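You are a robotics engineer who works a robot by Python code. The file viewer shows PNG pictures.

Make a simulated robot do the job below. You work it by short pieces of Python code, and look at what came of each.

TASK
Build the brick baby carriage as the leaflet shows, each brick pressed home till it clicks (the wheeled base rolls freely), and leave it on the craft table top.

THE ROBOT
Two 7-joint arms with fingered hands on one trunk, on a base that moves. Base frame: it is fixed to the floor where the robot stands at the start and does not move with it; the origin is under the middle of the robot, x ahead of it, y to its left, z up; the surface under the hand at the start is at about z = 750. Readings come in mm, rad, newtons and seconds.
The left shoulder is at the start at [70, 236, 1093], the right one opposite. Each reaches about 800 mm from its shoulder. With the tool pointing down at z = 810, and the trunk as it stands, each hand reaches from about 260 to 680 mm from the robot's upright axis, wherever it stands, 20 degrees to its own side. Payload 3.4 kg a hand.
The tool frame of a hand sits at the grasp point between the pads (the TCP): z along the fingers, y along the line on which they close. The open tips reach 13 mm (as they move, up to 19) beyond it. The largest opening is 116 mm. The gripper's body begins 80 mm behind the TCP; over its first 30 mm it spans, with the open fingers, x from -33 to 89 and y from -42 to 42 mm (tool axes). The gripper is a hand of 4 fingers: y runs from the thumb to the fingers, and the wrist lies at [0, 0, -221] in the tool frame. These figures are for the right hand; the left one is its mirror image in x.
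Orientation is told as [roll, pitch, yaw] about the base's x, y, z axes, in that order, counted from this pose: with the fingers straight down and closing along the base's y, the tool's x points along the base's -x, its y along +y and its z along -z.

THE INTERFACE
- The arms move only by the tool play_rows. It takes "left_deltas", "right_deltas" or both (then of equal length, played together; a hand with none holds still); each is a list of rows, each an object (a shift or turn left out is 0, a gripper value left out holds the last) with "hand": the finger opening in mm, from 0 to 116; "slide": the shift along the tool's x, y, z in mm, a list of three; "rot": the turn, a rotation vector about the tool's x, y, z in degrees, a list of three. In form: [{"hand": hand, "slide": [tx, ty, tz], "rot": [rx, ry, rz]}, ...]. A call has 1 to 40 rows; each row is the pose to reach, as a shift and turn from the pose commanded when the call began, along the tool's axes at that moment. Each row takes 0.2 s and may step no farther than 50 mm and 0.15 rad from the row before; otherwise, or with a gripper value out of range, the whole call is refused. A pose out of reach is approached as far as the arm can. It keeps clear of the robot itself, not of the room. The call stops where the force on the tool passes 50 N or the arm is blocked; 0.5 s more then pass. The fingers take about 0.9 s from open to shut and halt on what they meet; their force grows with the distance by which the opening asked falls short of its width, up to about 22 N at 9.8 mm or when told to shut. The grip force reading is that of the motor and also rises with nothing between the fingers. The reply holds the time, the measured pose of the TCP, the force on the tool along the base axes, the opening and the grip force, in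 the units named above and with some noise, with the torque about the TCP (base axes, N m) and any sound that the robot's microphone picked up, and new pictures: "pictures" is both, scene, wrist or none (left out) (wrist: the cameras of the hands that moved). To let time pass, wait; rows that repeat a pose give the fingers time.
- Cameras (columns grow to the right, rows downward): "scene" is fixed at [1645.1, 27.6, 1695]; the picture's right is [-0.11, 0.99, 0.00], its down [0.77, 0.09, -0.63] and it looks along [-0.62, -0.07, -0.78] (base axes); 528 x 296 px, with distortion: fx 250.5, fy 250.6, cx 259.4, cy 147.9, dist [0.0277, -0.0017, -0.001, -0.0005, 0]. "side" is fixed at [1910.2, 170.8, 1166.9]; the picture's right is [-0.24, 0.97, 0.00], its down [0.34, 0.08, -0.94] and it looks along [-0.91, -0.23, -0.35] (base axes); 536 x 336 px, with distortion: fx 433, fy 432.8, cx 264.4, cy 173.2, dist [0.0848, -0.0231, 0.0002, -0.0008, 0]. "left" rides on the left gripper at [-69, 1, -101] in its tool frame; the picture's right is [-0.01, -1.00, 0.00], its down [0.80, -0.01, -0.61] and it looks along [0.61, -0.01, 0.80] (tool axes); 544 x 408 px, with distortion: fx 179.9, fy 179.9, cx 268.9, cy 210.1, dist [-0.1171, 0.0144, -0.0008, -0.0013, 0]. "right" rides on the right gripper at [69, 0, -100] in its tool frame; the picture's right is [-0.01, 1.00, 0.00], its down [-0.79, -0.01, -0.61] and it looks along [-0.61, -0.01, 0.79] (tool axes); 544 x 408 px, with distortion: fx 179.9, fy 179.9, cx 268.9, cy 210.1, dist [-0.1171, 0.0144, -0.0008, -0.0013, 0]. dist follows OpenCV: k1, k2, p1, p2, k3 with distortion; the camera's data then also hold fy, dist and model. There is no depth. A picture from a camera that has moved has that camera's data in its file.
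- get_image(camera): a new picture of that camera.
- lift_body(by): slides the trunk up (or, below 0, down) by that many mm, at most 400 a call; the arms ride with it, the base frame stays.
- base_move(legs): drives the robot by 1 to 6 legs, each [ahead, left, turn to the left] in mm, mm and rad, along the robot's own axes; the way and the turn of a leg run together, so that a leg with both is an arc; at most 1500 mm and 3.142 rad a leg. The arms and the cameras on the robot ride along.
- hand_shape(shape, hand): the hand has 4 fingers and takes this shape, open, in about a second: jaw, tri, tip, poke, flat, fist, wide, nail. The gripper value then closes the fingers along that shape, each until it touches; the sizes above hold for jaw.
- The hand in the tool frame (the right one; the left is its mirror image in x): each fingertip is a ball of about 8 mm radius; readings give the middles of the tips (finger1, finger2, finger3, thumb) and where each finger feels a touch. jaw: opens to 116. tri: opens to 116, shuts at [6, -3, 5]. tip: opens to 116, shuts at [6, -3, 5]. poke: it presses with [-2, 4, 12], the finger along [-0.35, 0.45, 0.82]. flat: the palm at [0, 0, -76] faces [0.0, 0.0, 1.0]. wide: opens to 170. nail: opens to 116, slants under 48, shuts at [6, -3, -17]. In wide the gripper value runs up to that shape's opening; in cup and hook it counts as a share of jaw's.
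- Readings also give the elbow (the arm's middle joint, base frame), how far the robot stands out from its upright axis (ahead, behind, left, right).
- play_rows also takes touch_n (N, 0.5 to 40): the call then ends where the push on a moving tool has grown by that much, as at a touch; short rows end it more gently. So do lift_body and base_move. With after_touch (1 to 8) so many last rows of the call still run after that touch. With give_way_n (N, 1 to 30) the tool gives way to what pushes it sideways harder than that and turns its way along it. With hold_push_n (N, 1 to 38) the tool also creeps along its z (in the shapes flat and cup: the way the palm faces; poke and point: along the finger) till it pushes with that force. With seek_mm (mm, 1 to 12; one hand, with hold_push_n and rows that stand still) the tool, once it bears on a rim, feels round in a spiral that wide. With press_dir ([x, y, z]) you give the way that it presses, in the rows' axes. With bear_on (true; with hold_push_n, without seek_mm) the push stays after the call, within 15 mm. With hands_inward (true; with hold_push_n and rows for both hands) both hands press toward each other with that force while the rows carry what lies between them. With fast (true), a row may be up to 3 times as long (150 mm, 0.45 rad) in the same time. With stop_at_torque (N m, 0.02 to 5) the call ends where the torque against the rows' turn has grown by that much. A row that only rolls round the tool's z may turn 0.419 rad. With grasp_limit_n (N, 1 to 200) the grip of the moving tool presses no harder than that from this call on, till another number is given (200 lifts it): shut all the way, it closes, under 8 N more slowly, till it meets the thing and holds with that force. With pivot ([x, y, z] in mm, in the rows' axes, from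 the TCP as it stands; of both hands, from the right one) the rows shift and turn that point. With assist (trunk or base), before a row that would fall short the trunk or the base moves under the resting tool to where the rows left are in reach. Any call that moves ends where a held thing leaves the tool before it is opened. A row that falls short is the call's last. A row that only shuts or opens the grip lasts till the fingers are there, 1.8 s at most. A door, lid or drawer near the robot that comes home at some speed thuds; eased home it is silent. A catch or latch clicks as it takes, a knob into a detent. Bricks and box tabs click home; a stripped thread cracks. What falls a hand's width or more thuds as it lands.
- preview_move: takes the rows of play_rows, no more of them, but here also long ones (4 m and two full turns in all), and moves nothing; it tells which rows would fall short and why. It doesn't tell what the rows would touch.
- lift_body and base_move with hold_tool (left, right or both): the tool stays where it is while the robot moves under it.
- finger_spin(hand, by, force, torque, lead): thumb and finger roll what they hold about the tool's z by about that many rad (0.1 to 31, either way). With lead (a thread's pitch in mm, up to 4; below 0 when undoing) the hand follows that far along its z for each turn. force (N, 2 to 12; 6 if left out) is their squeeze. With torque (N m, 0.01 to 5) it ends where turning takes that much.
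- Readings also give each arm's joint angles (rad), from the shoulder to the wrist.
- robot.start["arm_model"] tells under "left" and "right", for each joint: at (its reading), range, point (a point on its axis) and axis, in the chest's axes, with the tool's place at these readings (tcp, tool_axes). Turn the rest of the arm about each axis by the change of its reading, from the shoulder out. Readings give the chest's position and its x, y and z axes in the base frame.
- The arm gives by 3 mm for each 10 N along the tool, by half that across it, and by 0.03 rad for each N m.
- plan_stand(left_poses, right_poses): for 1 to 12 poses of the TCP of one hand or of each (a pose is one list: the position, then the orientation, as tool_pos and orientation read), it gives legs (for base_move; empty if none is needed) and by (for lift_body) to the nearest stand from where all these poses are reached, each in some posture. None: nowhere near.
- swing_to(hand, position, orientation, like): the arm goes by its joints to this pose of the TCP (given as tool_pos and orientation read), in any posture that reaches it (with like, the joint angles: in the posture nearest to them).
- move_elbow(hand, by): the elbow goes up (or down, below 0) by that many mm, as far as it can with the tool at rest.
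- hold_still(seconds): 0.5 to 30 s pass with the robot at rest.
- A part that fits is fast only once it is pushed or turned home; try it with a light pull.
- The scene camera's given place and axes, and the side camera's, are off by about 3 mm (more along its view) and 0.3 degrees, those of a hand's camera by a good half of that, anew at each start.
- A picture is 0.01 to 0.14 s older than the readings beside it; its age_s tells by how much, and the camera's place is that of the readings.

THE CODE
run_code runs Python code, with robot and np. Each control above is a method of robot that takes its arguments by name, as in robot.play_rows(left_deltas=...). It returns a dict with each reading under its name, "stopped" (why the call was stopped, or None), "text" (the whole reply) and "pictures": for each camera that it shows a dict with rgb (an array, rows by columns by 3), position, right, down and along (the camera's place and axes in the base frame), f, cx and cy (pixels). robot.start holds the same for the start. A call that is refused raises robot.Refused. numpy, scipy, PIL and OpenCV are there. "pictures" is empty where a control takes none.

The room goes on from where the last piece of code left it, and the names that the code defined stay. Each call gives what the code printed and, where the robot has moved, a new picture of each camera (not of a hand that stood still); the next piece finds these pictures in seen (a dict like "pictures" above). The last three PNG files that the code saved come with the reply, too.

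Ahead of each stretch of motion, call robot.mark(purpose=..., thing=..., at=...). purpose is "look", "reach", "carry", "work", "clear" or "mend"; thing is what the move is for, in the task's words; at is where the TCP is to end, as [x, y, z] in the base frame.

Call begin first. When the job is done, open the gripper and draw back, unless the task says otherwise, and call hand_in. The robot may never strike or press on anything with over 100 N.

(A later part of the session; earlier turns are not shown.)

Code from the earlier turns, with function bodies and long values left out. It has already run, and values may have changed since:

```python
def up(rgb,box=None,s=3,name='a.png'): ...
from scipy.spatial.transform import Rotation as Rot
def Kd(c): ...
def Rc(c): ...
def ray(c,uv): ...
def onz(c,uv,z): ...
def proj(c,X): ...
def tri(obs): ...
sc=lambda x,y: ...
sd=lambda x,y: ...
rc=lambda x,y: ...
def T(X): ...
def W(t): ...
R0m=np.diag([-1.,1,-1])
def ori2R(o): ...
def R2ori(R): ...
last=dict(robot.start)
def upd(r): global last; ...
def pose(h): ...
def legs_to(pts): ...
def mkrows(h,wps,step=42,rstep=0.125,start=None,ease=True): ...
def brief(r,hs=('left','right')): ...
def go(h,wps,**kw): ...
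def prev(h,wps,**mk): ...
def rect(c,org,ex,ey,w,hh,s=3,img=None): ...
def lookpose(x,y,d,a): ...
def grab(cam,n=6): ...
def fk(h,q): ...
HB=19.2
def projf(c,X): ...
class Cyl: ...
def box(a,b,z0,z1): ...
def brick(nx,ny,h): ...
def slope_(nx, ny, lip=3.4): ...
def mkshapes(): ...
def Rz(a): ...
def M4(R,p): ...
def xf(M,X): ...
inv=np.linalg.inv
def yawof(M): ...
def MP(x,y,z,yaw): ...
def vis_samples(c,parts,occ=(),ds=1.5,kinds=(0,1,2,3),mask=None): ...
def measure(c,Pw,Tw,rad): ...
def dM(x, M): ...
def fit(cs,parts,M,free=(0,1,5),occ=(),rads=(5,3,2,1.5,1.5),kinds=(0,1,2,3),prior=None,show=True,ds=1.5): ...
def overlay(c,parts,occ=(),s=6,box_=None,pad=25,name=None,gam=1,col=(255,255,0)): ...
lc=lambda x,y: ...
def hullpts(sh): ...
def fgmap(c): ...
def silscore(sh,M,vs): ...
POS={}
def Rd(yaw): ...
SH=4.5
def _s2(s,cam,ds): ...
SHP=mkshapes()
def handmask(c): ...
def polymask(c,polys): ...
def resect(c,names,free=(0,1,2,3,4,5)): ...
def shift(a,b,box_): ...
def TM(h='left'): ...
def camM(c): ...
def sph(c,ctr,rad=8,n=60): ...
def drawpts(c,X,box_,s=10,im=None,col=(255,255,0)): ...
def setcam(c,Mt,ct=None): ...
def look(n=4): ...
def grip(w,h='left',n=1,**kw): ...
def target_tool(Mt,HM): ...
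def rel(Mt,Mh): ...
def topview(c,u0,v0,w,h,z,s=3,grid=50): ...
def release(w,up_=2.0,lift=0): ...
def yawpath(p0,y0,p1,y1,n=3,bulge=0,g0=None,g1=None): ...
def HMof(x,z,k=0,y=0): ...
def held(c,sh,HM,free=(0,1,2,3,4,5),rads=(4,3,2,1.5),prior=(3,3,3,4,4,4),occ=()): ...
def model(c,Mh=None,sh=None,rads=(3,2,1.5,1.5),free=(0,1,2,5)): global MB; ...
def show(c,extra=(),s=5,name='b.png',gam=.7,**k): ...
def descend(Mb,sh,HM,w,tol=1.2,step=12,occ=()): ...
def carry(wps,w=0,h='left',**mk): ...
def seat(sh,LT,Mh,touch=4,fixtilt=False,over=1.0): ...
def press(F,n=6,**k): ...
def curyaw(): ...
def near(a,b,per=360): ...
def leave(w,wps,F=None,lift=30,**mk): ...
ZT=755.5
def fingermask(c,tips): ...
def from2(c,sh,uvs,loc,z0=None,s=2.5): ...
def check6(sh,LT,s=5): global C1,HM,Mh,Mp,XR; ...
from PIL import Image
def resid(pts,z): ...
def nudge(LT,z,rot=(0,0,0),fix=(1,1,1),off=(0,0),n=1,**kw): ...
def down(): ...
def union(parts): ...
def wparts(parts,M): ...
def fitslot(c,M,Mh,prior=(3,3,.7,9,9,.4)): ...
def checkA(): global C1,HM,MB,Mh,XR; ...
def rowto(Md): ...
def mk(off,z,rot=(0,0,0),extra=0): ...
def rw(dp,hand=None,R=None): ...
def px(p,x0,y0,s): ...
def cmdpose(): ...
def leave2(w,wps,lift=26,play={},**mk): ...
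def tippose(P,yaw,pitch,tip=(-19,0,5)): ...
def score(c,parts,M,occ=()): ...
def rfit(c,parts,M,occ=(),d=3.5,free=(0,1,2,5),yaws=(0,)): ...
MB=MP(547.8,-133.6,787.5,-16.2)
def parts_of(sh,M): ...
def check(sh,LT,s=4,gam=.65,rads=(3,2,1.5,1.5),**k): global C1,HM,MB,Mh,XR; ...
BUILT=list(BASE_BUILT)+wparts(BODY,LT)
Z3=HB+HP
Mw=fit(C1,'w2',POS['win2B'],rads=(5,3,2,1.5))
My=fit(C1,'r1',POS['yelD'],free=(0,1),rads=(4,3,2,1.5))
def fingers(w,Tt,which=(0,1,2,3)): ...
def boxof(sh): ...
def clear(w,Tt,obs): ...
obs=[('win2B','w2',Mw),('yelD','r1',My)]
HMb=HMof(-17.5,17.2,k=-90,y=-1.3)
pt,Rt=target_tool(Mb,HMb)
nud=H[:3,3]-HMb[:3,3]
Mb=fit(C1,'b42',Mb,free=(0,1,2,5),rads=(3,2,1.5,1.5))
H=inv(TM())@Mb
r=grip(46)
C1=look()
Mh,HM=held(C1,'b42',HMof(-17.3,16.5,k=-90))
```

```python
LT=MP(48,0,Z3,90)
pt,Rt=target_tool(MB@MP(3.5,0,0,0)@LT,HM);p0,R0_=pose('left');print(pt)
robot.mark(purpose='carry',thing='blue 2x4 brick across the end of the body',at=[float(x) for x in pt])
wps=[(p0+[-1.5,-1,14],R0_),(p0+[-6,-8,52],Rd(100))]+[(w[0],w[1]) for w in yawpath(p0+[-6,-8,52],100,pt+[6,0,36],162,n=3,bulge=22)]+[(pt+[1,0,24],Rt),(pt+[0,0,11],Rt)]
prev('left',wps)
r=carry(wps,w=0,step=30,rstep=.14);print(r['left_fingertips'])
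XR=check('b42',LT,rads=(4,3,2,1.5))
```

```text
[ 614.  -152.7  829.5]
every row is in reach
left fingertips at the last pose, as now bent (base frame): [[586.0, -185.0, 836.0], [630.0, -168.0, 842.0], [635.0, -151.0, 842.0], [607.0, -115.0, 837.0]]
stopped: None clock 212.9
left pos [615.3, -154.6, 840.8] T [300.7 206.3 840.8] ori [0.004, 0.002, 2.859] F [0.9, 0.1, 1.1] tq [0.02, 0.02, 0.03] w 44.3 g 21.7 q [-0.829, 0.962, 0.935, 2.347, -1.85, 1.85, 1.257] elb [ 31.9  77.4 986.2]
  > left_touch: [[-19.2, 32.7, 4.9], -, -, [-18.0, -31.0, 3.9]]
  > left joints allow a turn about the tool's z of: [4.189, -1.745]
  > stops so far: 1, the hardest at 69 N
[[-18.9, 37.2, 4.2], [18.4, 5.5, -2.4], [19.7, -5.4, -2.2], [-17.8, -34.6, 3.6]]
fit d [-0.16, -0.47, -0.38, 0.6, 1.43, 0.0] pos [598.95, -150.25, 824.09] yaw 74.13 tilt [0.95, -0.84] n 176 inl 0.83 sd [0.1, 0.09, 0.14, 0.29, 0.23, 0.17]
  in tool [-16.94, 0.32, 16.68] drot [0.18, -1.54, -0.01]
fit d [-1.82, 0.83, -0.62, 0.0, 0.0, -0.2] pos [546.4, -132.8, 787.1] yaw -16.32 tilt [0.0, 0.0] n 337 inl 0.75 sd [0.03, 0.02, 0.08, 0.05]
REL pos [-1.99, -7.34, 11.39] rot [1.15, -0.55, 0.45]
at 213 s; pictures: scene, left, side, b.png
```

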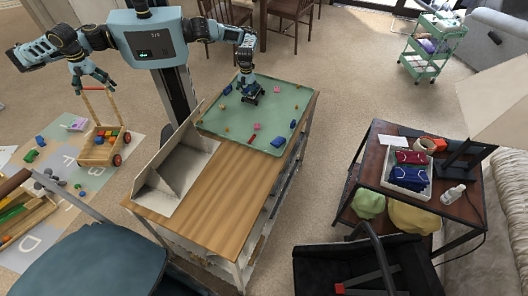

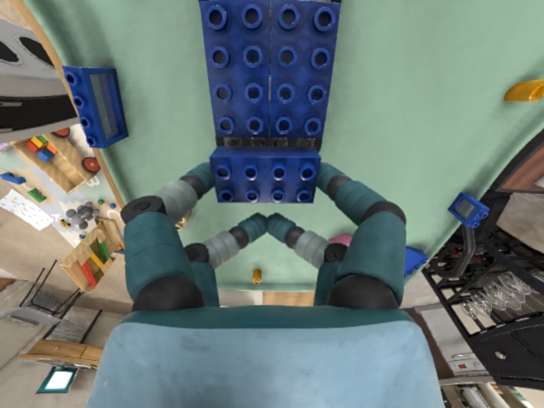

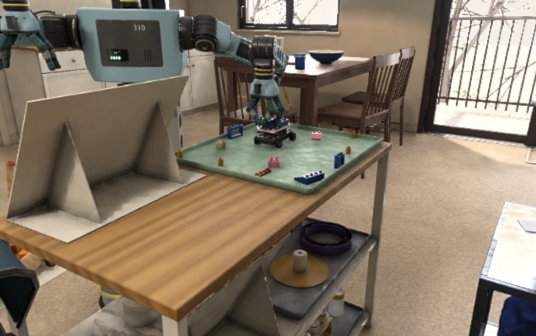

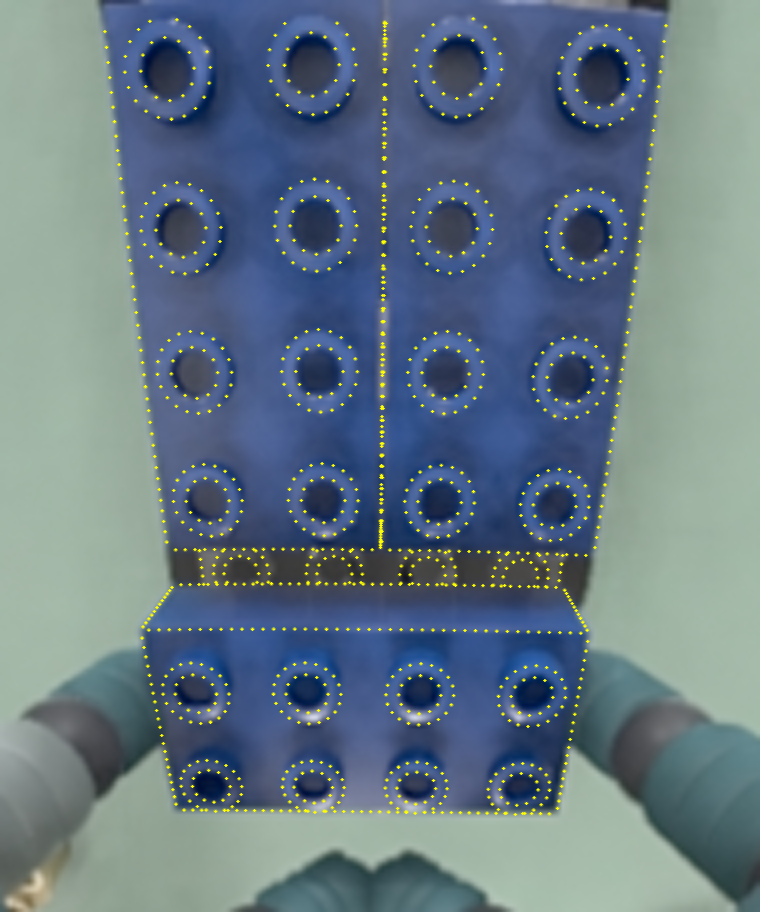

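```python
nudge(LT,5.8,fix=(.7,.7,1),off=(-.2,-1.0),n=3)
XR=check('b42',LT)
```

```text
nudge [-6.6 -1.8  5.3] [-0.4  0.8  0.5]
stopped: None clock 213.9
left pos [609.1, -151.4, 835.8] T [293.9 207.4 835.8] ori [0.009, 0.012, 2.85] F [-0.2, 0.3, 0.4] tq [-0.04, -0.04, 0.04] w 44.3 g 21.7 q [-0.845, 0.925, 0.949, 2.34, -1.862, 1.84, 1.208] elb [ 28.2  70.8 983.9]
  > left_touch: [[-18.5, 33.2, 4.8], -, -, [-18.5, -31.4, 4.0]]
  > left joints allow a turn about the tool's z of: [4.189, -1.745]
  > stops so far: 1, the hardest at 69 N
fit d [-0.01, -0.03, 0.17, -0.36, -0.98, 0.19] pos [592.92, -147.06, 819.09] yaw 73.80 tilt [-0.5, -0.06] n 173 inl 0.85 sd [0.12, 0.11, 0.17, 0.31, 0.25, 0.18]
  in tool [-16.94, 0.35, 16.51] drot [-0.06, 1.04, -0.18]
fit d [0.07, 0.07, 0.67, 0.0, 0.0, 0.08] pos [546.47, -132.73, 787.77] yaw -16.24 tilt [0.0, 0.0] n 314 inl 0.78 sd [0.03, 0.02, 0.07, 0.05]
REL pos [-0.77, -0.61, 5.72] rot [-0.46, -0.19, 0.04]
at 214 s; pictures: scene, left, side, b.png
```

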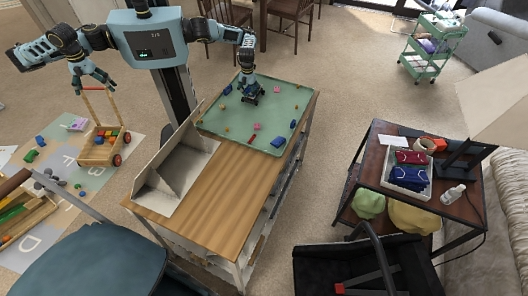

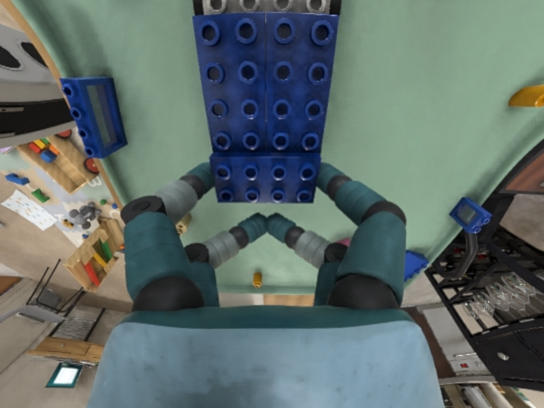

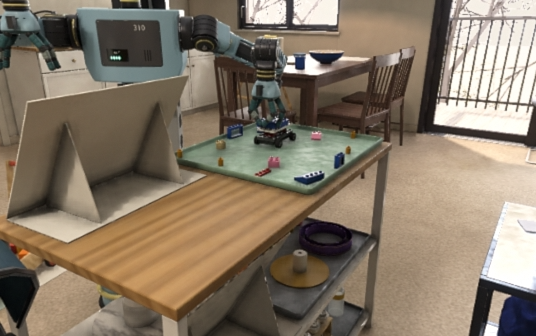

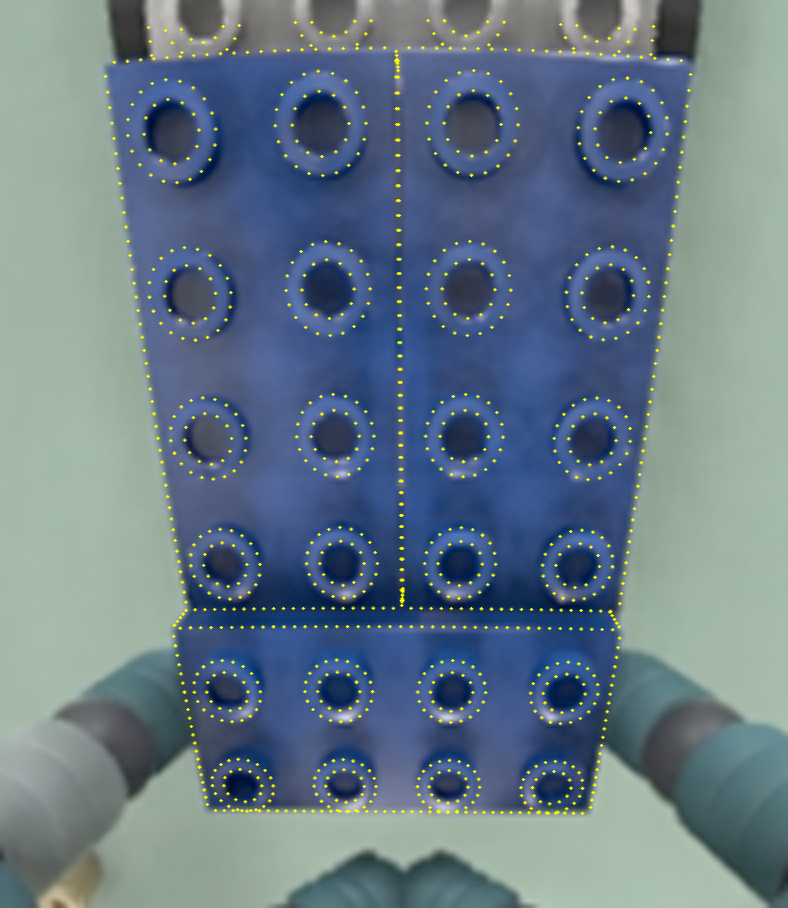

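```python
nudge(LT,4.8,fix=(0,0,0),off=(0.05,0.1),n=1)
XR=check('b42',LT)
if abs(XR[0,3])<.45 and abs(XR[1,3])<.6:
    robot.mark(purpose='work',thing='press blue 2x4 brick home',at=[608.5,-150.5,830])
    ok=press(10,3,press_dir=down())
    XR=check('b42',LT)
```

```text
nudge [-0.7 -0.8  0.9] [ 0. -0. -0.]
stopped: None clock 214.3
left pos [608.9, -150.7, 835.4] T [293.4 208.  835.4] ori [0.009, 0.012, 2.85] F [0.2, -1.2, 0.3] tq [0.03, -0.02, 0.0] w 44.3 g 22.3 q [-0.846, 0.923, 0.949, 2.339, -1.866, 1.84, 1.204] elb [ 29.9  73.3 982.2]
  > left_touch: [[-19.7, 33.1, 4.9], -, -, [-17.9, -30.9, 3.9]]
  > left joints allow a turn about the tool's z of: [4.189, -1.745]
  > stops so far: 1, the hardest at 69 N
fit d [0.36, -0.16, -0.33, -0.28, -0.39, -0.23] pos [593.08, -146.52, 818.36] yaw 73.58 tilt [-0.89, 0.22] n 167 inl 0.75 sd [0.14, 0.11, 0.17, 0.33, 0.28, 0.2]
  in tool [-16.55, 0.39, 16.85] drot [-0.16, 0.45, 0.23]
fit d [0.09, -0.18, 0.22, 0.0, 0.0, -0.11] pos [546.56, -132.91, 787.98] yaw -16.34 tilt [0.0, 0.0] n 317 inl 0.75 sd [0.03, 0.02, 0.07, 0.05]
REL pos [0.03, -0.47, 4.78] rot [-0.91, -0.04, -0.08]
stopped: None clock 215.6
left pos [609.1, -151.2, 832.1] T [293.8 207.5 832.1] ori [0.013, 0.007, 2.85] F [-0.2, 0.2, 9.3] tq [0.08, 0.16, 0.0] w 44.2 g 22.2 q [-0.846, 0.929, 0.934, 2.328, -1.871, 1.829, 1.203] elb [ 30.   72.4 983.2]
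  > left_mean force: [0.01, -0.02, 5.65]
  > left_touch: [[-19.4, 32.4, 4.8], -, -, [-18.2, -30.9, 3.7]]
  > right_mean force: [-0.08, 0.13, -0.01]
  > left joints allow a turn about the tool's z of: [4.189, -1.745]
  > stops so far: 1, the hardest at 69 N
[[-19.1, 38.7, 4.3], [18.4, 5.5, -2.4], [19.7, -5.4, -2.2], [-17.8, -34.6, 3.6]]
fit d [-0.23, -0.19, 0.97, -0.03, 0.3, -0.17] pos [592.95, -147.25, 816.12] yaw 73.41 tilt [-0.25, 0.39] n 169 inl 0.83 sd [0.16, 0.11, 0.18, 0.31, 0.29, 0.18]
  in tool [-16.71, 0.65, 15.88] drot [-0.12, -0.28, 0.16]
fit d [-0.19, -0.4, -0.0, 0.0, 0.0, 0.02] pos [546.38, -133.31, 787.98] yaw -16.33 tilt [0.0, 0.0] n 316 inl 0.78 sd [0.03, 0.02, 0.07, 0.05]
REL pos [-0.28, -0.61, 2.53] rot [-0.35, 0.31, -0.26]
at 216 s; pictures: scene, left, side, b.png
```

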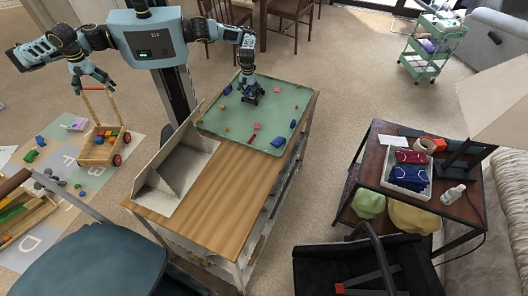

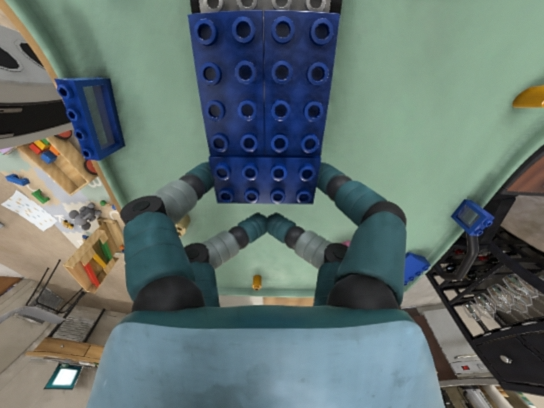

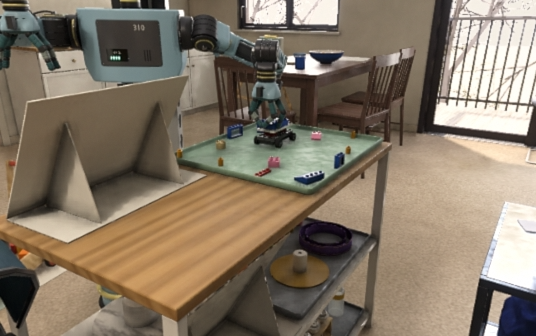

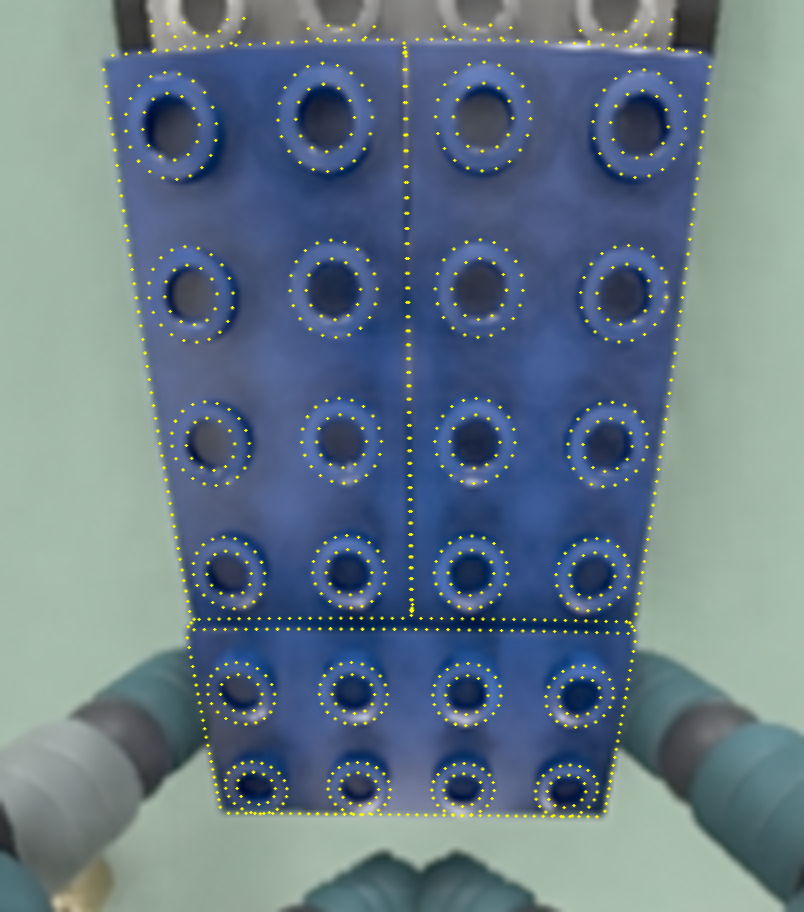

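```python
ok=press(37,5,press_dir=down());print(ok)
XR=check('b42',LT)
```

```text
stopped: None clock 217.1
left pos [609.5, -150.7, 825.0] T [294.  208.1 825. ] ori [0.007, -0.001, 2.847] F [0.1, 1.3, 28.8] tq [0.19, 0.52, 0.0] w 44.4 g 22.1 q [-0.853, 0.932, 0.908, 2.323, -1.895, 1.81, 1.204] elb [ 28.8  69.  983.8]
  > left_mean force: [0.3, 1.22, 23.01]
  > left_touch: [[-18.9, 32.2, 3.7], -, -, [-18.6, -31.5, 3.5]]
  > right_mean force: [-0.02, 0.08, -0.09]
  > left joints allow a turn about the tool's z of: [4.189, -1.92]
  > heard: click
  > stops so far: 1, the hardest at 69 N
[[-19.4, 36.5, 4.0], [18.4, 5.5, -2.4], [19.7, -5.4, -2.2], [-18.0, -36.3, 4.2]]
True
fit d [0.47, 0.87, 3.56, -0.75, -1.63, 0.41] pos [593.74, -145.7, 812.7] yaw 73.65 tilt [-1.54, 0.68] n 147 inl 0.79 sd [0.21, 0.12, 0.22, 0.34, 0.36, 0.2]
  in tool [-16.52, -0.29, 12.31] drot [-0.24, 1.78, -0.4]
fit d [0.7, 1.69, -0.39, 0.0, 0.0, -0.12] pos [547.08, -131.62, 787.6] yaw -16.45 tilt [0.0, 0.0] n 318 inl 0.80 sd [0.03, 0.02, 0.06, 0.04]
REL pos [-0.29, -0.74, -0.49] rot [-1.67, 0.21, 0.1]
at 217 s; pictures: scene, left, side, b.png
```

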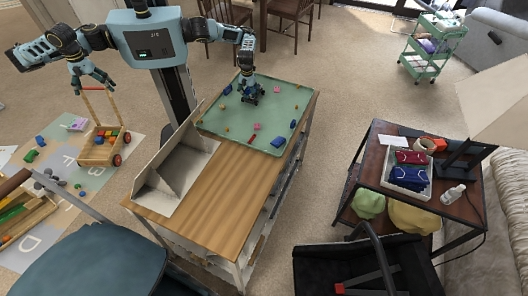

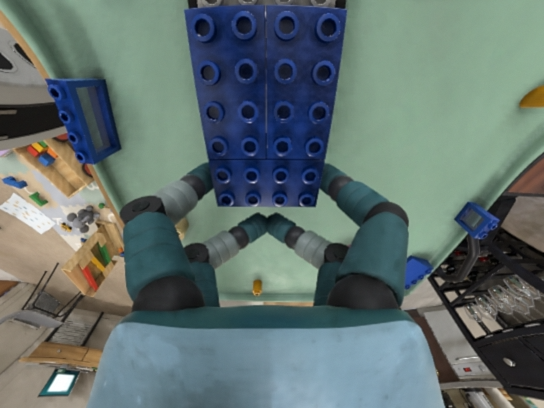

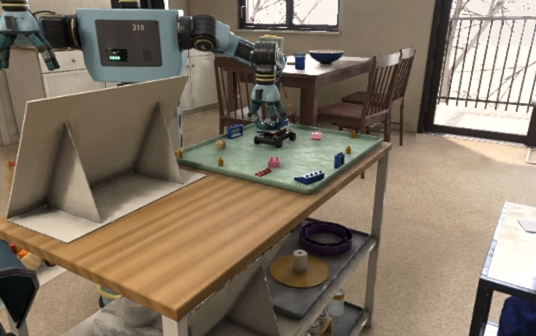

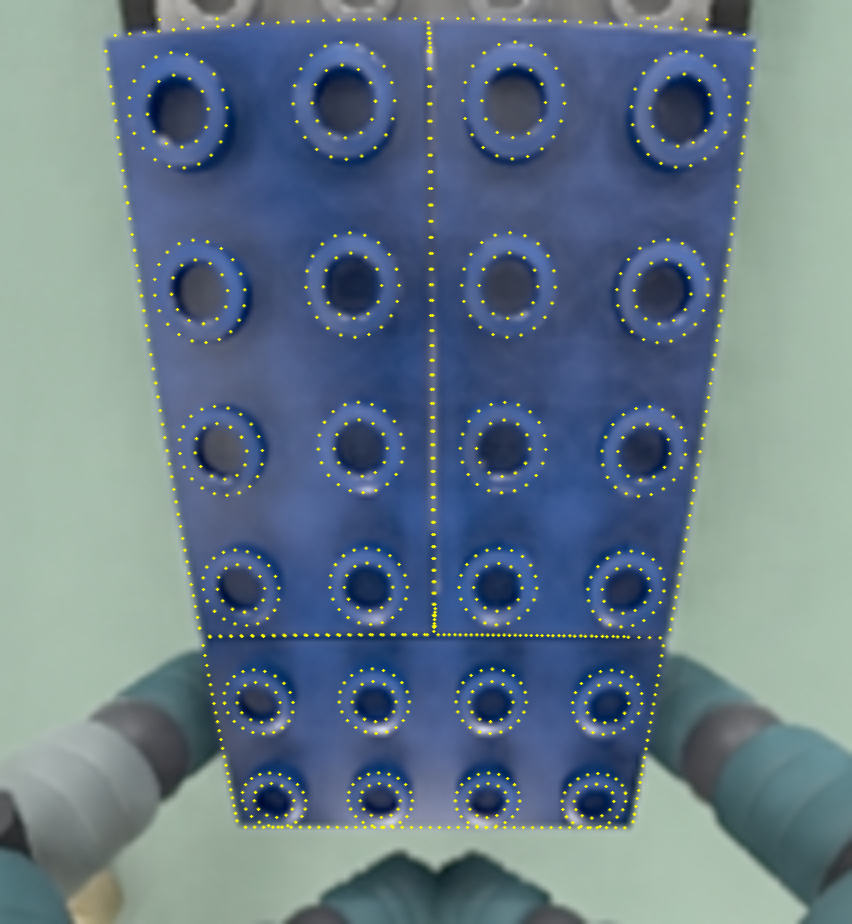

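```python
BUILT=BUILT+[('b42',LT)]
Mb=POS['blueA'].copy();Mb[2,3]=ZT
p0,_=pose('left')
for k,yw in ((-90,104),(90,-76)):
    HMb=HMof(-19,17.0,k=k);pt,Rt=target_tool(Mb,HMb);print(k,pt,T(pt))
    wps=[(p0+[0,0,40],None)]+yawpath(p0+[0,0,40],163,pt+[0,0,70],yw,n=6,bulge=20)+[(pt,Rt)]
    rows=mkrows('left',wps,step=100,rstep=.4)
    print(robot.preview_move(left_deltas=rows)['text'][:900])
    print(robot.plan_stand(left_poses=[[*map(float,pt),0,0,float(np.radians(yw))]]))
```

```text
-90 [ 412.9 -234.5  772.5] [133.7  66.9 772.5]
left hand would fall short: row 2, 3, 4, 5 (row 2: joint 4, 6 at its end (1 is at the shoulder); short by 22.0 mm and 0.105 rad; the last pose is in reach with the trunk moved by 50.0 mm; with assist the robot looks for a place from which the rows are in reach)
left fingertips at the last pose, as now bent (base frame): [[372.0, -225.0, 755.0], [412.0, -254.0, 762.0], [423.0, -251.0, 762.0], [443.0, -208.0, 756.0]]
{'stopped': None, 'text': 'legs: []\nby: 100.0', 'legs': [], 'by': 100.0, 'pictures': {}}
90 [ 403.6 -197.6  772.5] [113.3  98.9 772.5]
left hand would fall short: row 6, 7, 8, 9, 10, 11, 12 (row 6: joint 4 at its end (1 is at the shoulder); short by 17.0 mm and 0.332 rad; another posture of the arm reaches the last pose; with assist the robot looks for a place from which the rows are in reach)
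left fingertips at the last pose, as now bent (base frame): [[444.0, -207.0, 756.0], [405.0, -178.0, 761.0], [393.0, -181.0, 761.0], [373.0, -224.0, 755.0]]
{'stopped': None, 'text': 'legs: []\nby: 100.0', 'legs': [], 'by': 100.0, 'pictures': {}}
at 217 s; pictures: scene, side
```

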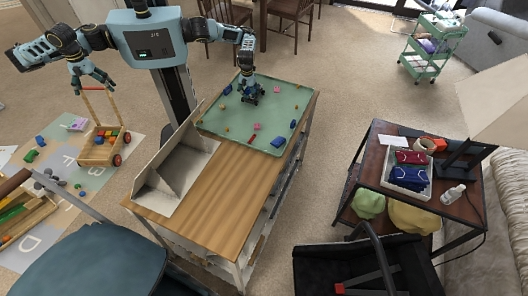

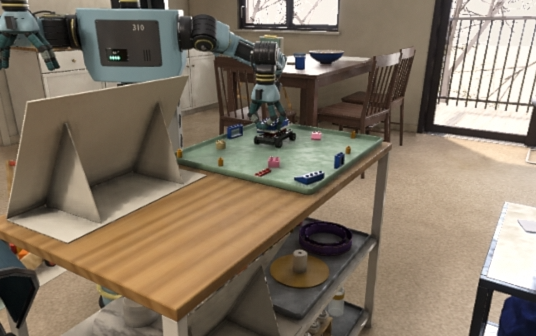

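```python
def unload(w):
    pm,R=pose('left');pc,_=cmdpose();u=pm[2]-pc[2]
    rows=[{'slide':[float(x) for x in R.T@np.array([0,0,dz])],'hand':float(w)} for dz in (u*.8+.3,u+1.5,u+6)]
    r=upd(robot.play_rows(left_deltas=rows));brief(r,('left',));return r
robot.mark(purpose='clear',thing='blue 2x4 brick',at=[609.5,-150.7,960])
r=unload(78);print(r['left_fingertips'])
if min(abs(r['left_fingertips'][0][1]),abs(r['left_fingertips'][3][1]))>42:
    r=upd(robot.lift_body(by=130));brief(r)
    p0,_=pose('left')
    for k,yw in ((-90,104),(90,-76)):
        HMb=HMof(-19,17.0,k=k);pt,Rt=target_tool(Mb,HMb)
        wps=yawpath(p0,163,pt+[0,0,70],yw,n=6,bulge=20)+[(pt,Rt)]
        rows=mkrows('left',wps,step=100,rstep=.4)
        print(k,robot.preview_move(left_deltas=rows)['text'][:900])
C1=look();Image.fromarray(np.clip(C1['rgb'],0,255).astype(np.uint8)).resize((1088,816),Image.BICUBIC).save('a.png')
```

```text
stopped: None clock 218.5
left pos [609.2, -149.9, 833.1] T [293.5 208.8 833.1] ori [0.017, 0.013, 2.849] F [-0.4, 1.0, -0.9] tq [0.0, -0.02, 0.02] w 78.0 g 0.1 q [-0.843, 0.92, 0.939, 2.334, -1.869, 1.836, 1.199] elb [ 29.2  70.1 982.1]
  > left joints allow a turn about the tool's z of: [4.189, -1.745]
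  > stops so far: 1, the hardest at 69 N
[[-19.3, 49.3, 5.1], [19.3, 43.7, 4.7], [18.3, -43.6, 5.1], [-18.4, -47.9, 5.8]]
stopped: None clock 220.4
left pos [609.4, -150.1, 961.1] T [293.7 208.7 961.1] ori [0.019, 0.013, 2.849] F [0.0, -0.8, -0.2] tq [-0.01, 0.04, 0.01] w 77.6 g 0.1 q [-0.846, 0.925, 0.937, 2.332, -1.868, 1.831, 1.203] elb [  33.4   72.  1112.7]
right pos [872.2, -745.0, 1149.6] T [ 730.  -273.6 1149.6] ori [0.0, 0.001, 0.289] F [-0.1, -0.2, -0.3] tq [-0.01, 0.0, -0.02] w 115.8 g 0.0 q [1.538, 1.04, -1.0, 2.189, -1.25, 2.016, 2.787] elb [ 772.7 -541.7 1235.5]
  > stops so far: 1, the hardest at 69 N
-90 left hand would fall short: row 2, 3, 4 (row 2: joint 4 at its end (1 is at the shoulder); short by 39.0 mm and 0.157 rad; another posture of the arm reaches the last pose; with assist the robot looks for a place from which the rows are in reach)
left fingertips at the last pose, as now bent (base frame): [[363.0, -226.0, 768.0], [372.0, -263.0, 767.0], [462.0, -240.0, 768.0], [454.0, -204.0, 768.0]]
90 left hand would fall short: row 7, 8, 9, 10 (row 7: joint 4 at its end (1 is at the shoulder); short by 8.0 mm and 0.122 rad; another posture of the arm reaches the last pose; with assist the robot looks for a place from which the rows are in reach)
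left fingertips at the last pose, as now bent (base frame): [[454.0, -203.0, 768.0], [445.0, -166.0, 768.0], [354.0, -189.0, 768.0], [363.0, -225.0, 768.0]]
at 220 s; pictures: scene, right, left, side, a.png
```

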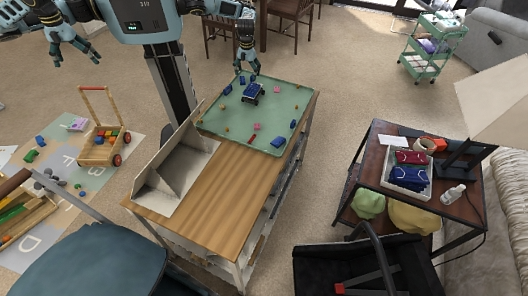

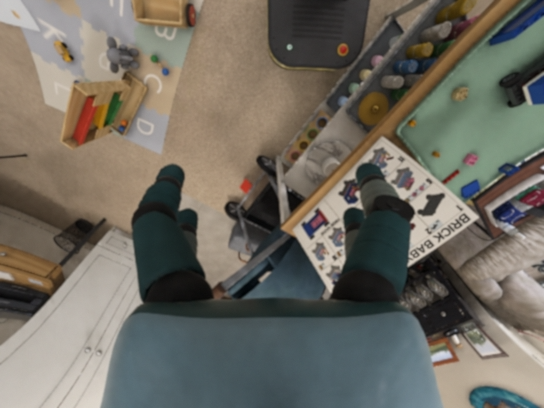

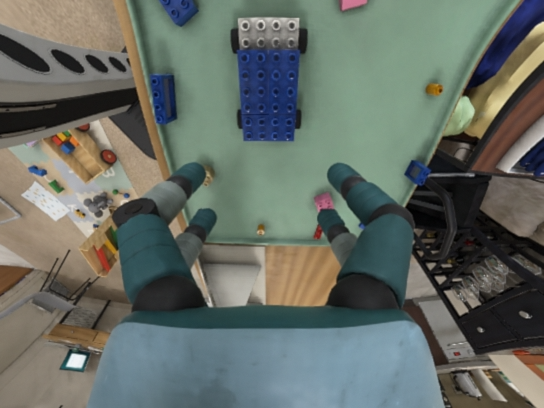

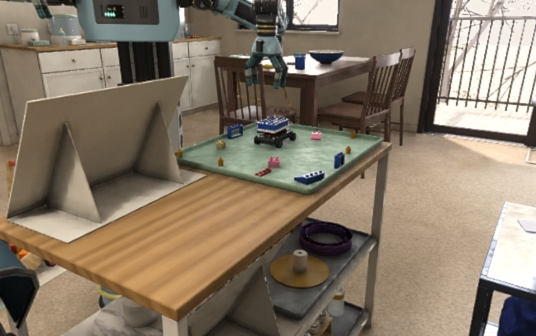

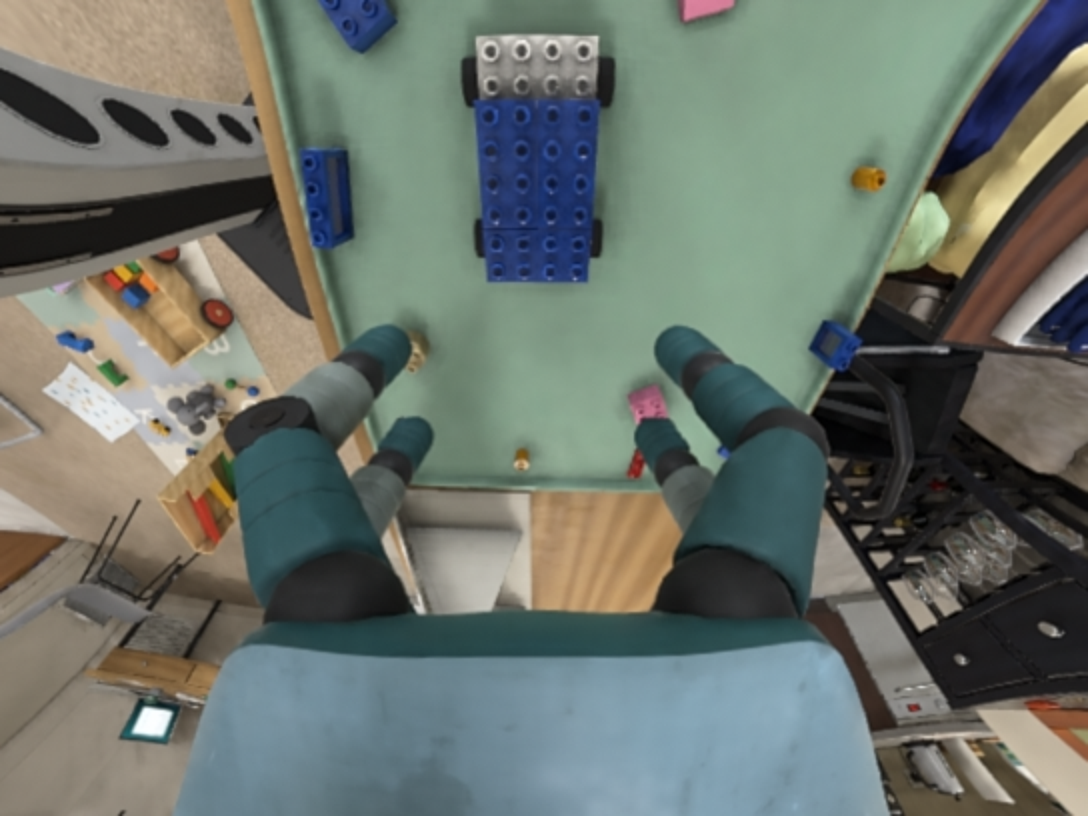

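```python
def Ry_(a): return Rot.from_euler('y',a,degrees=True).as_matrix()
def HMp(th,k,h,loc=(0,0),tip=(-19,0,4.6)):
    X=Ry_(-th)@R0m.T@Rz(np.radians(k));return M4(X,np.array(tip,float)-X@np.array([loc[0],loc[1],h]))
MB=fit(C1,BUILT,MB,free=(0,1,2,5),rads=(3,2,1.5))
for nm,sh in (('win4','w4'),('win2B','w2')):
    M_=POS[nm].copy();M_[2,3]=ZT;M_=rfit(C1,sh,M_,free=(0,1,5));POS[nm]=M_
overlay(C1,[('w4',POS['win4']),('w2',POS['win2B'])],s=3,name='b.png',gam=.8)
# blue A: pinch 2.3 mm toward the camera side
HMb=HMp(20,-90,12.0,loc=(0,2.3));pt,Rt=target_tool(Mb,HMb);print(pt,T(pt),np.round(HMb,2))
def Rp(yaw,th): return Rd(yaw)@Ry_(th)
p0,_=pose('left')
wps=[(W([235,215,905]),Rp(148,5),78),(W([150,170,868]),Rp(125,13),78),(pt+[-8,25,62],Rp(106,20),78),(pt+[0,0,42],Rt,78)]
prev('left',wps+[(pt,Rt,78)])
print(clear(78,M4(Rt,pt),[('win2A','w2',POS['win2A']),('win4','w4',POS['win4'])]))
```

```text
fit d [-1.33, -1.24, -1.26, 0.0, 0.0, 0.18] pos [545.75, -132.86, 786.34] yaw -16.27 tilt [0.0, 0.0] n 599 inl 0.76 sd [0.04, 0.04, 0.16, 0.06]
fit d [0.38, -0.22, 0.0, 0.0, 0.0, 0.39] pos [517.51, -283.89, 755.5] yaw -25.72 tilt [0.0, 0.0] n 235 inl 0.75 sd [0.08, 0.09, 0.26]
score 0.61
fit d [-0.02, -0.04, 0.0, 0.0, 0.0, 0.08] pos [743.43, 94.07, 755.5] yaw -21.06 tilt [0.0, 0.0] n 151 inl 0.84 sd [0.16, 0.16, 0.75]
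score 0.67
[ 411.7 -229.6  778.3] [131.   71.1 778.3] [[ -0.   -0.9   0.3 -20.9]
 [ -1.    0.    0.   -0. ]
 [ -0.   -0.3  -0.9  16.7]
 [  0.    0.    0.    1. ]]
every row is in reach
left fingertips at the last pose, as now bent (base frame): [[362.0, -224.0, 767.0], [371.0, -259.0, 780.0], [461.0, -236.0, 780.0], [454.0, -202.0, 768.0]]
{'win2A': (35.8, 3, 830), 'win4': (31.5, 2, 780)}
at 220 s; pictures: scene, side, b.png
```

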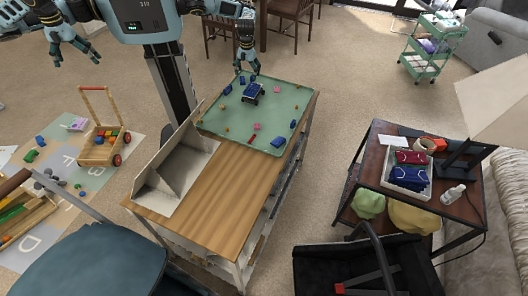

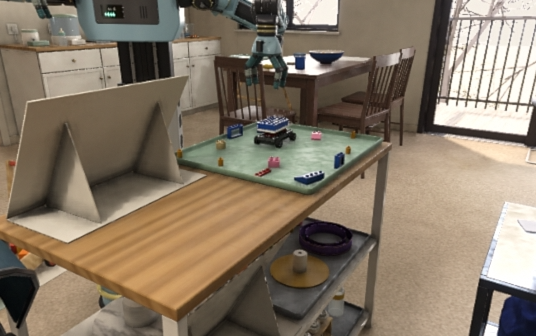

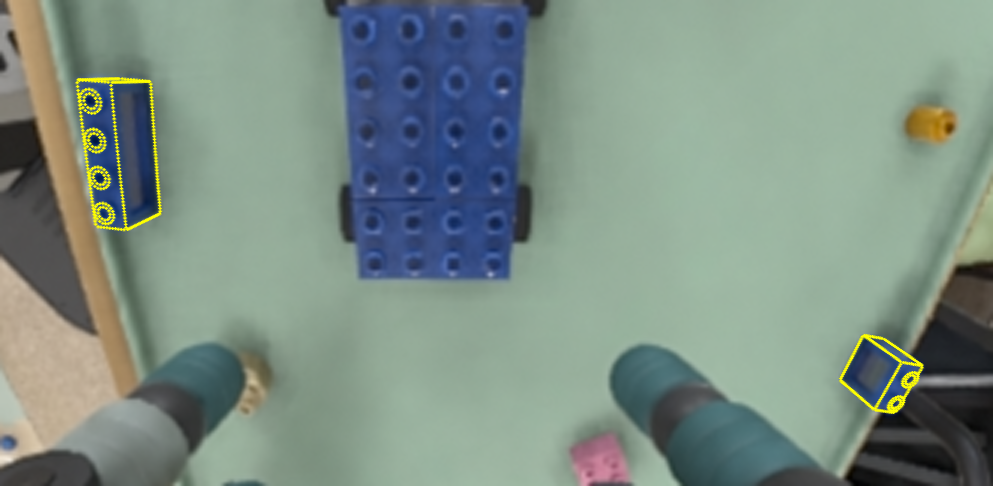

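```python
robot.mark(purpose='reach',thing='last blue 2x4 brick',at=[float(x) for x in pt])
r=go('left',wps,step=38,rstep=.13)
C1=look();Mb=rfit(C1,'b42',Mb)
Mw=POS['win2A'].copy();Mw[2,3]=ZT;Mw=rfit(C1,'w2',Mw,free=(0,1,5));POS['win2A']=Mw
overlay(C1,[('b42',Mb),('w2',Mw)],s=4,name='b.png',gam=.8)
```

```text
stopped: None clock 223.8
left pos [410.4, -227.8, 818.6] T [129.2  72.4 818.6] ori [-0.001, 0.346, 1.819] F [0.0, 0.2, 0.4] tq [0.0, 0.03, 0.0] w 77.6 g 0.0 q [-1.023, 0.042, 0.998, 2.185, -2.068, 1.747, -0.752] elb [  38.9 -163.4 1066.1]
  > left joints allow a turn about the tool's z of: [2.269, -3.84]
  > stops so far: 1, the hardest at 69 N
fit d [0.27, -1.16, -1.76, 0.0, 0.0, -0.11] pos [409.22, -215.84, 753.74] yaw 14.25 tilt [0.0, 0.0] n 190 inl 0.88 sd [0.06, 0.11, 0.16, 0.15]
score 0.66
fit d [-0.03, 0.0, 0.0, 0.0, 0.0, -0.04] pos [392.93, -155.5, 755.5] yaw 153.55 tilt [0.0, 0.0] n 138 inl 0.57 sd [0.03, 0.04, 0.18]
score 0.53
at 224 s; pictures: scene, left, side, b.png
```

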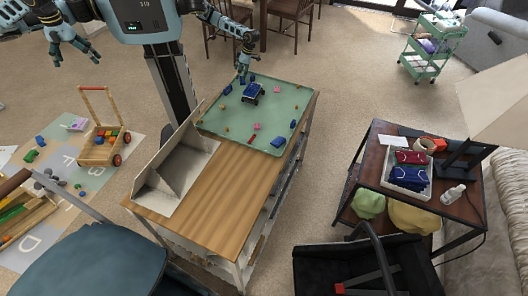

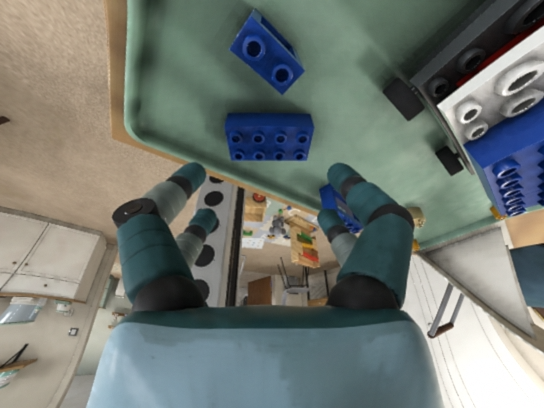

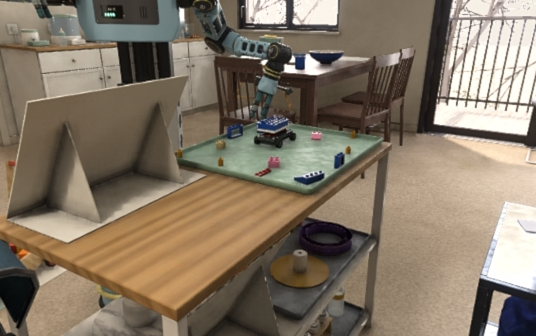

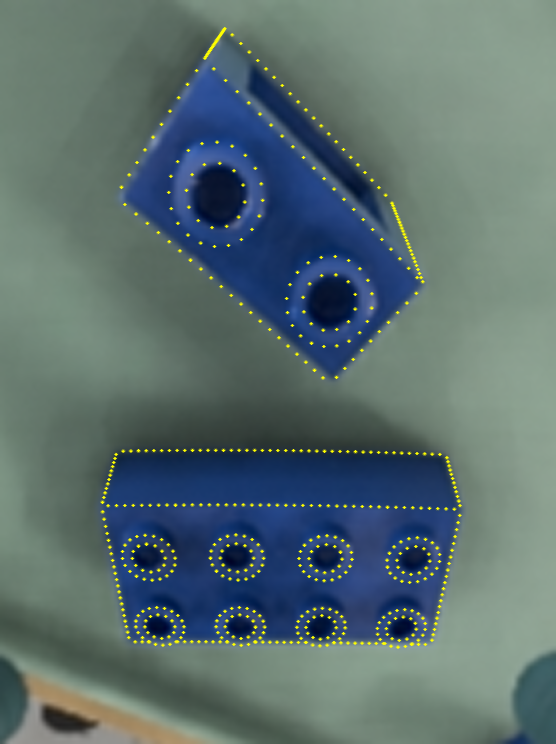

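```python
Mb[2,3]=754.4
def tipsin(M): return np.round(xf(inv(M)@TM(),np.array(last['left_fingertips'])),1)
c,Mb2,H=descend(Mb,'b42',HMb,76)
print(tipsin(Mb2))
overlay(c,[('b42',Mb2)],s=4,name='b.png',gam=.8,pad=60)
```

```text
stopped: None clock 225.1
left pos [413.2, -230.2, 779.8] T [132.6  71.  779.8] ori [-0.003, 0.348, 1.82] F [-0.7, -0.5, -0.2] tq [0.07, -0.03, 0.0] w 75.7 g 0.1 q [-0.986, 0.051, 0.906, 2.082, -2.142, 1.655, -0.784] elb [  44.1 -160.1 1057. ]
  > left joints allow a turn about the tool's z of: [2.269, -4.189]
  > stops so far: 1, the hardest at 69 N
fit d [0.42, -2.44, 0.0, 0.0, 0.0, 0.43] pos [409.63, -218.28, 754.4] yaw 14.67 tilt [0.0, 0.0] n 172 inl 0.50 sd [0.08, 0.06, 0.16]
fit d [-0.24, 1.33, 1.48, 0.0, 0.0, -0.21] pos [409.39, -216.95, 755.88] yaw 14.46 tilt [0.0, 0.0] n 172 inl 0.83 sd [0.05, 0.1, 0.1, 0.15]
  before closing: in tool [-21.11, 0.48, 17.78] want [-20.9  -0.   16.7]
[[-46.1   2.4  12.9]
 [-45.4 -33.3  26.2]
 [ 45.7 -33.   25.2]
 [ 46.3   1.2  13.5]]
at 225 s; pictures: scene, left, side, b.png
```

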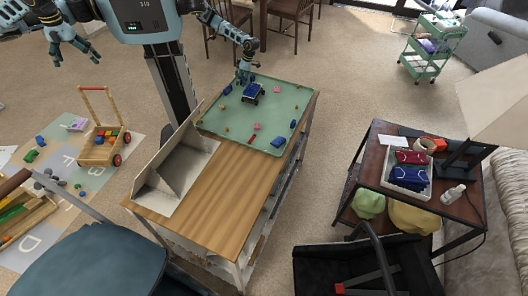

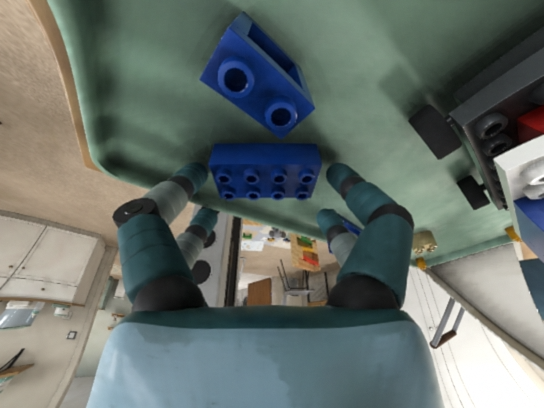

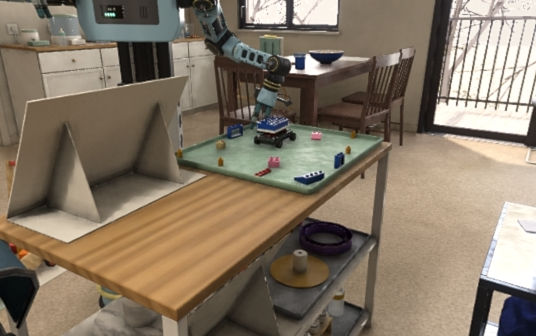

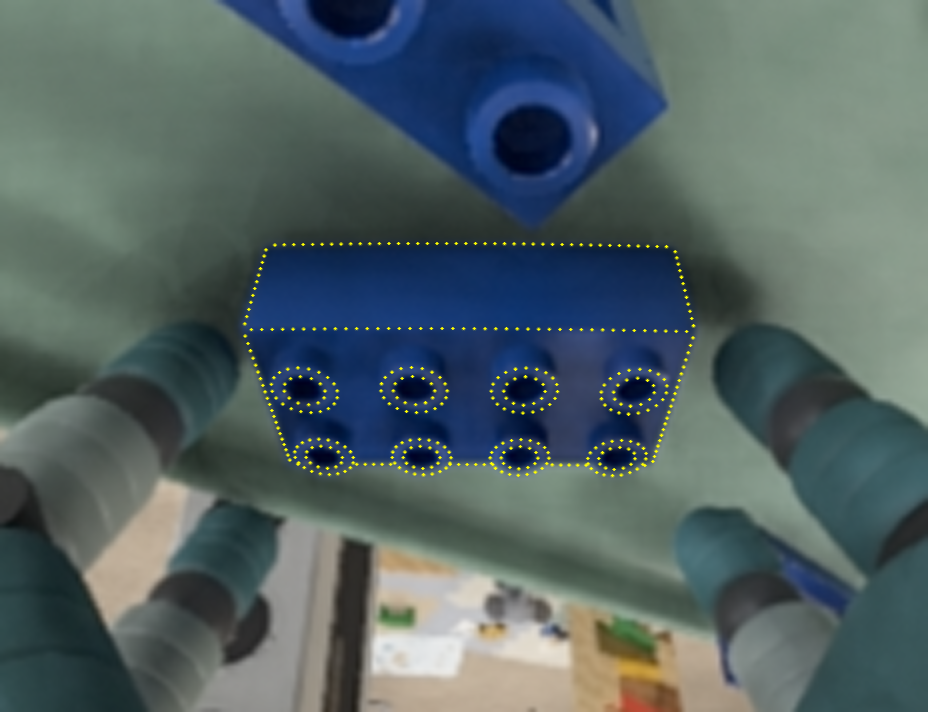

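```python
r=grip(46)
C1=look();Mh,HM=held(C1,'b42',H)
LT=MP(-48,0,Z3,-90)
MB[2,3]=787.5
pt,Rt=target_tool(MB@MP(-3.5,0,0,0)@LT,HM);p0,R0_=pose('left');print(pt,T(pt))
wps=[(p0+[0,0,14],R0_),(p0+[0,6,50],Rp(100,20)),(W([128,125,858]),Rp(72,20)),(W([140,170,872]),Rp(36,20)),(pt+[-10,0,38],Rp(-6,20)),(pt+[-1,0,24],Rt),(pt+[0,0,11],Rt)]
pr=prev('left',wps,step=30,rstep=.14)
if last['left_grasp_force']>3 and 'every row' in pr['text']:
    robot.mark(purpose='carry',thing='last blue 2x4 brick across the other end',at=[float(x) for x in pt])
    r=carry(wps,w=0,step=30,rstep=.14);print(r['left_fingertips'])
    XR=check('b42',LT,rads=(4,3,2,1.5))
```

```text
stopped: None clock 226.5
left pos [413.3, -230.2, 779.9] T [132.7  71.1 779.9] ori [-0.001, 0.348, 1.818] F [0.0, -0.5, -1.0] tq [0.0, 0.03, 0.0] w 47.3 g 3.7 q [-0.988, 0.051, 0.906, 2.084, -2.142, 1.655, -0.784] elb [  44.1 -160.1 1057. ]
  > left_mean force: [0.05, -0.06, 0.21]
  > left_touch: [[-18.3, 32.7, 5.1], -, -, [-18.0, -31.0, 3.3]]
  > right_mean force: [-0.04, 0.06, -0.25]
  > left joints allow a turn about the tool's z of: [2.269, -4.189]
  > stops so far: 1, the hardest at 69 N
[[-18.8, 38.1, 5.0], [18.9, 16.2, 0.8], [18.4, -15.8, 1.6], [-17.8, -36.2, 3.7]]
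fit d [-0.37, 0.31, 0.33, 0.4, -0.31, 0.05] pos [409.11, -216.64, 756.31] yaw 14.35 tilt [-0.21, -0.37] n 143 inl 0.80 sd [0.08, 0.14, 0.13, 0.23, 0.28, 0.27]
  in tool [-21.37, 0.76, 17.34] drot [0.39, -0.31, 0.09]
[ 482.6 -115.3  836.8] [162.4 201.9 836.8]
every row is in reach
left fingertips at the last pose, as now bent (base frame): [[510.0, -83.0, 836.0], [470.0, -95.0, 853.0], [461.0, -125.0, 853.0], [488.0, -154.0, 837.0]]
stopped: None clock 230.7
left pos [482.3, -113.9, 848.2] T [161.7 203.1 848.2] ori [0.003, 0.349, -0.286] F [-0.1, -0.1, 0.3] tq [-0.01, -0.04, -0.01] w 43.2 g 22.4 q [-1.033, 0.745, 0.721, 2.196, -2.349, 1.744, -2.149] elb [   5.5   12.  1108.5]
  > left_touch: [[-18.7, 34.0, 5.4], -, -, [-18.1, -30.5, 3.2]]
  > left joints allow a turn about the tool's z of: [0.873, -5.585]
  > stops so far: 1, the hardest at 69 N
[[-18.8, 38.7, 5.5], [19.7, 6.4, -2.3], [19.3, -5.6, -1.8], [-18.3, -34.1, 3.9]]
fit d [0.21, 0.79, 0.03, 0.01, 0.66, 0.63] pos [496.31, -116.32, 824.63] yaw -105.64 tilt [0.43, 0.14] n 144 inl 0.76 sd [0.16, 0.1, 0.14, 0.28, 0.25, 0.29]
  in tool [-21.33, 1.58, 17.32] drot [0.38, 0.64, -0.53]
fit d [-0.38, 0.75, 1.62, 0.0, 0.0, 0.14] pos [545.37, -132.11, 789.12] yaw -16.12 tilt [0.0, 0.0] n 290 inl 0.74 sd [0.04, 0.02, 0.06, 0.05]
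REL pos [-1.54, -3.51, 9.91] rot [-0.38, -0.25, 0.48]
at 231 s; pictures: scene, left, side, b.png
```

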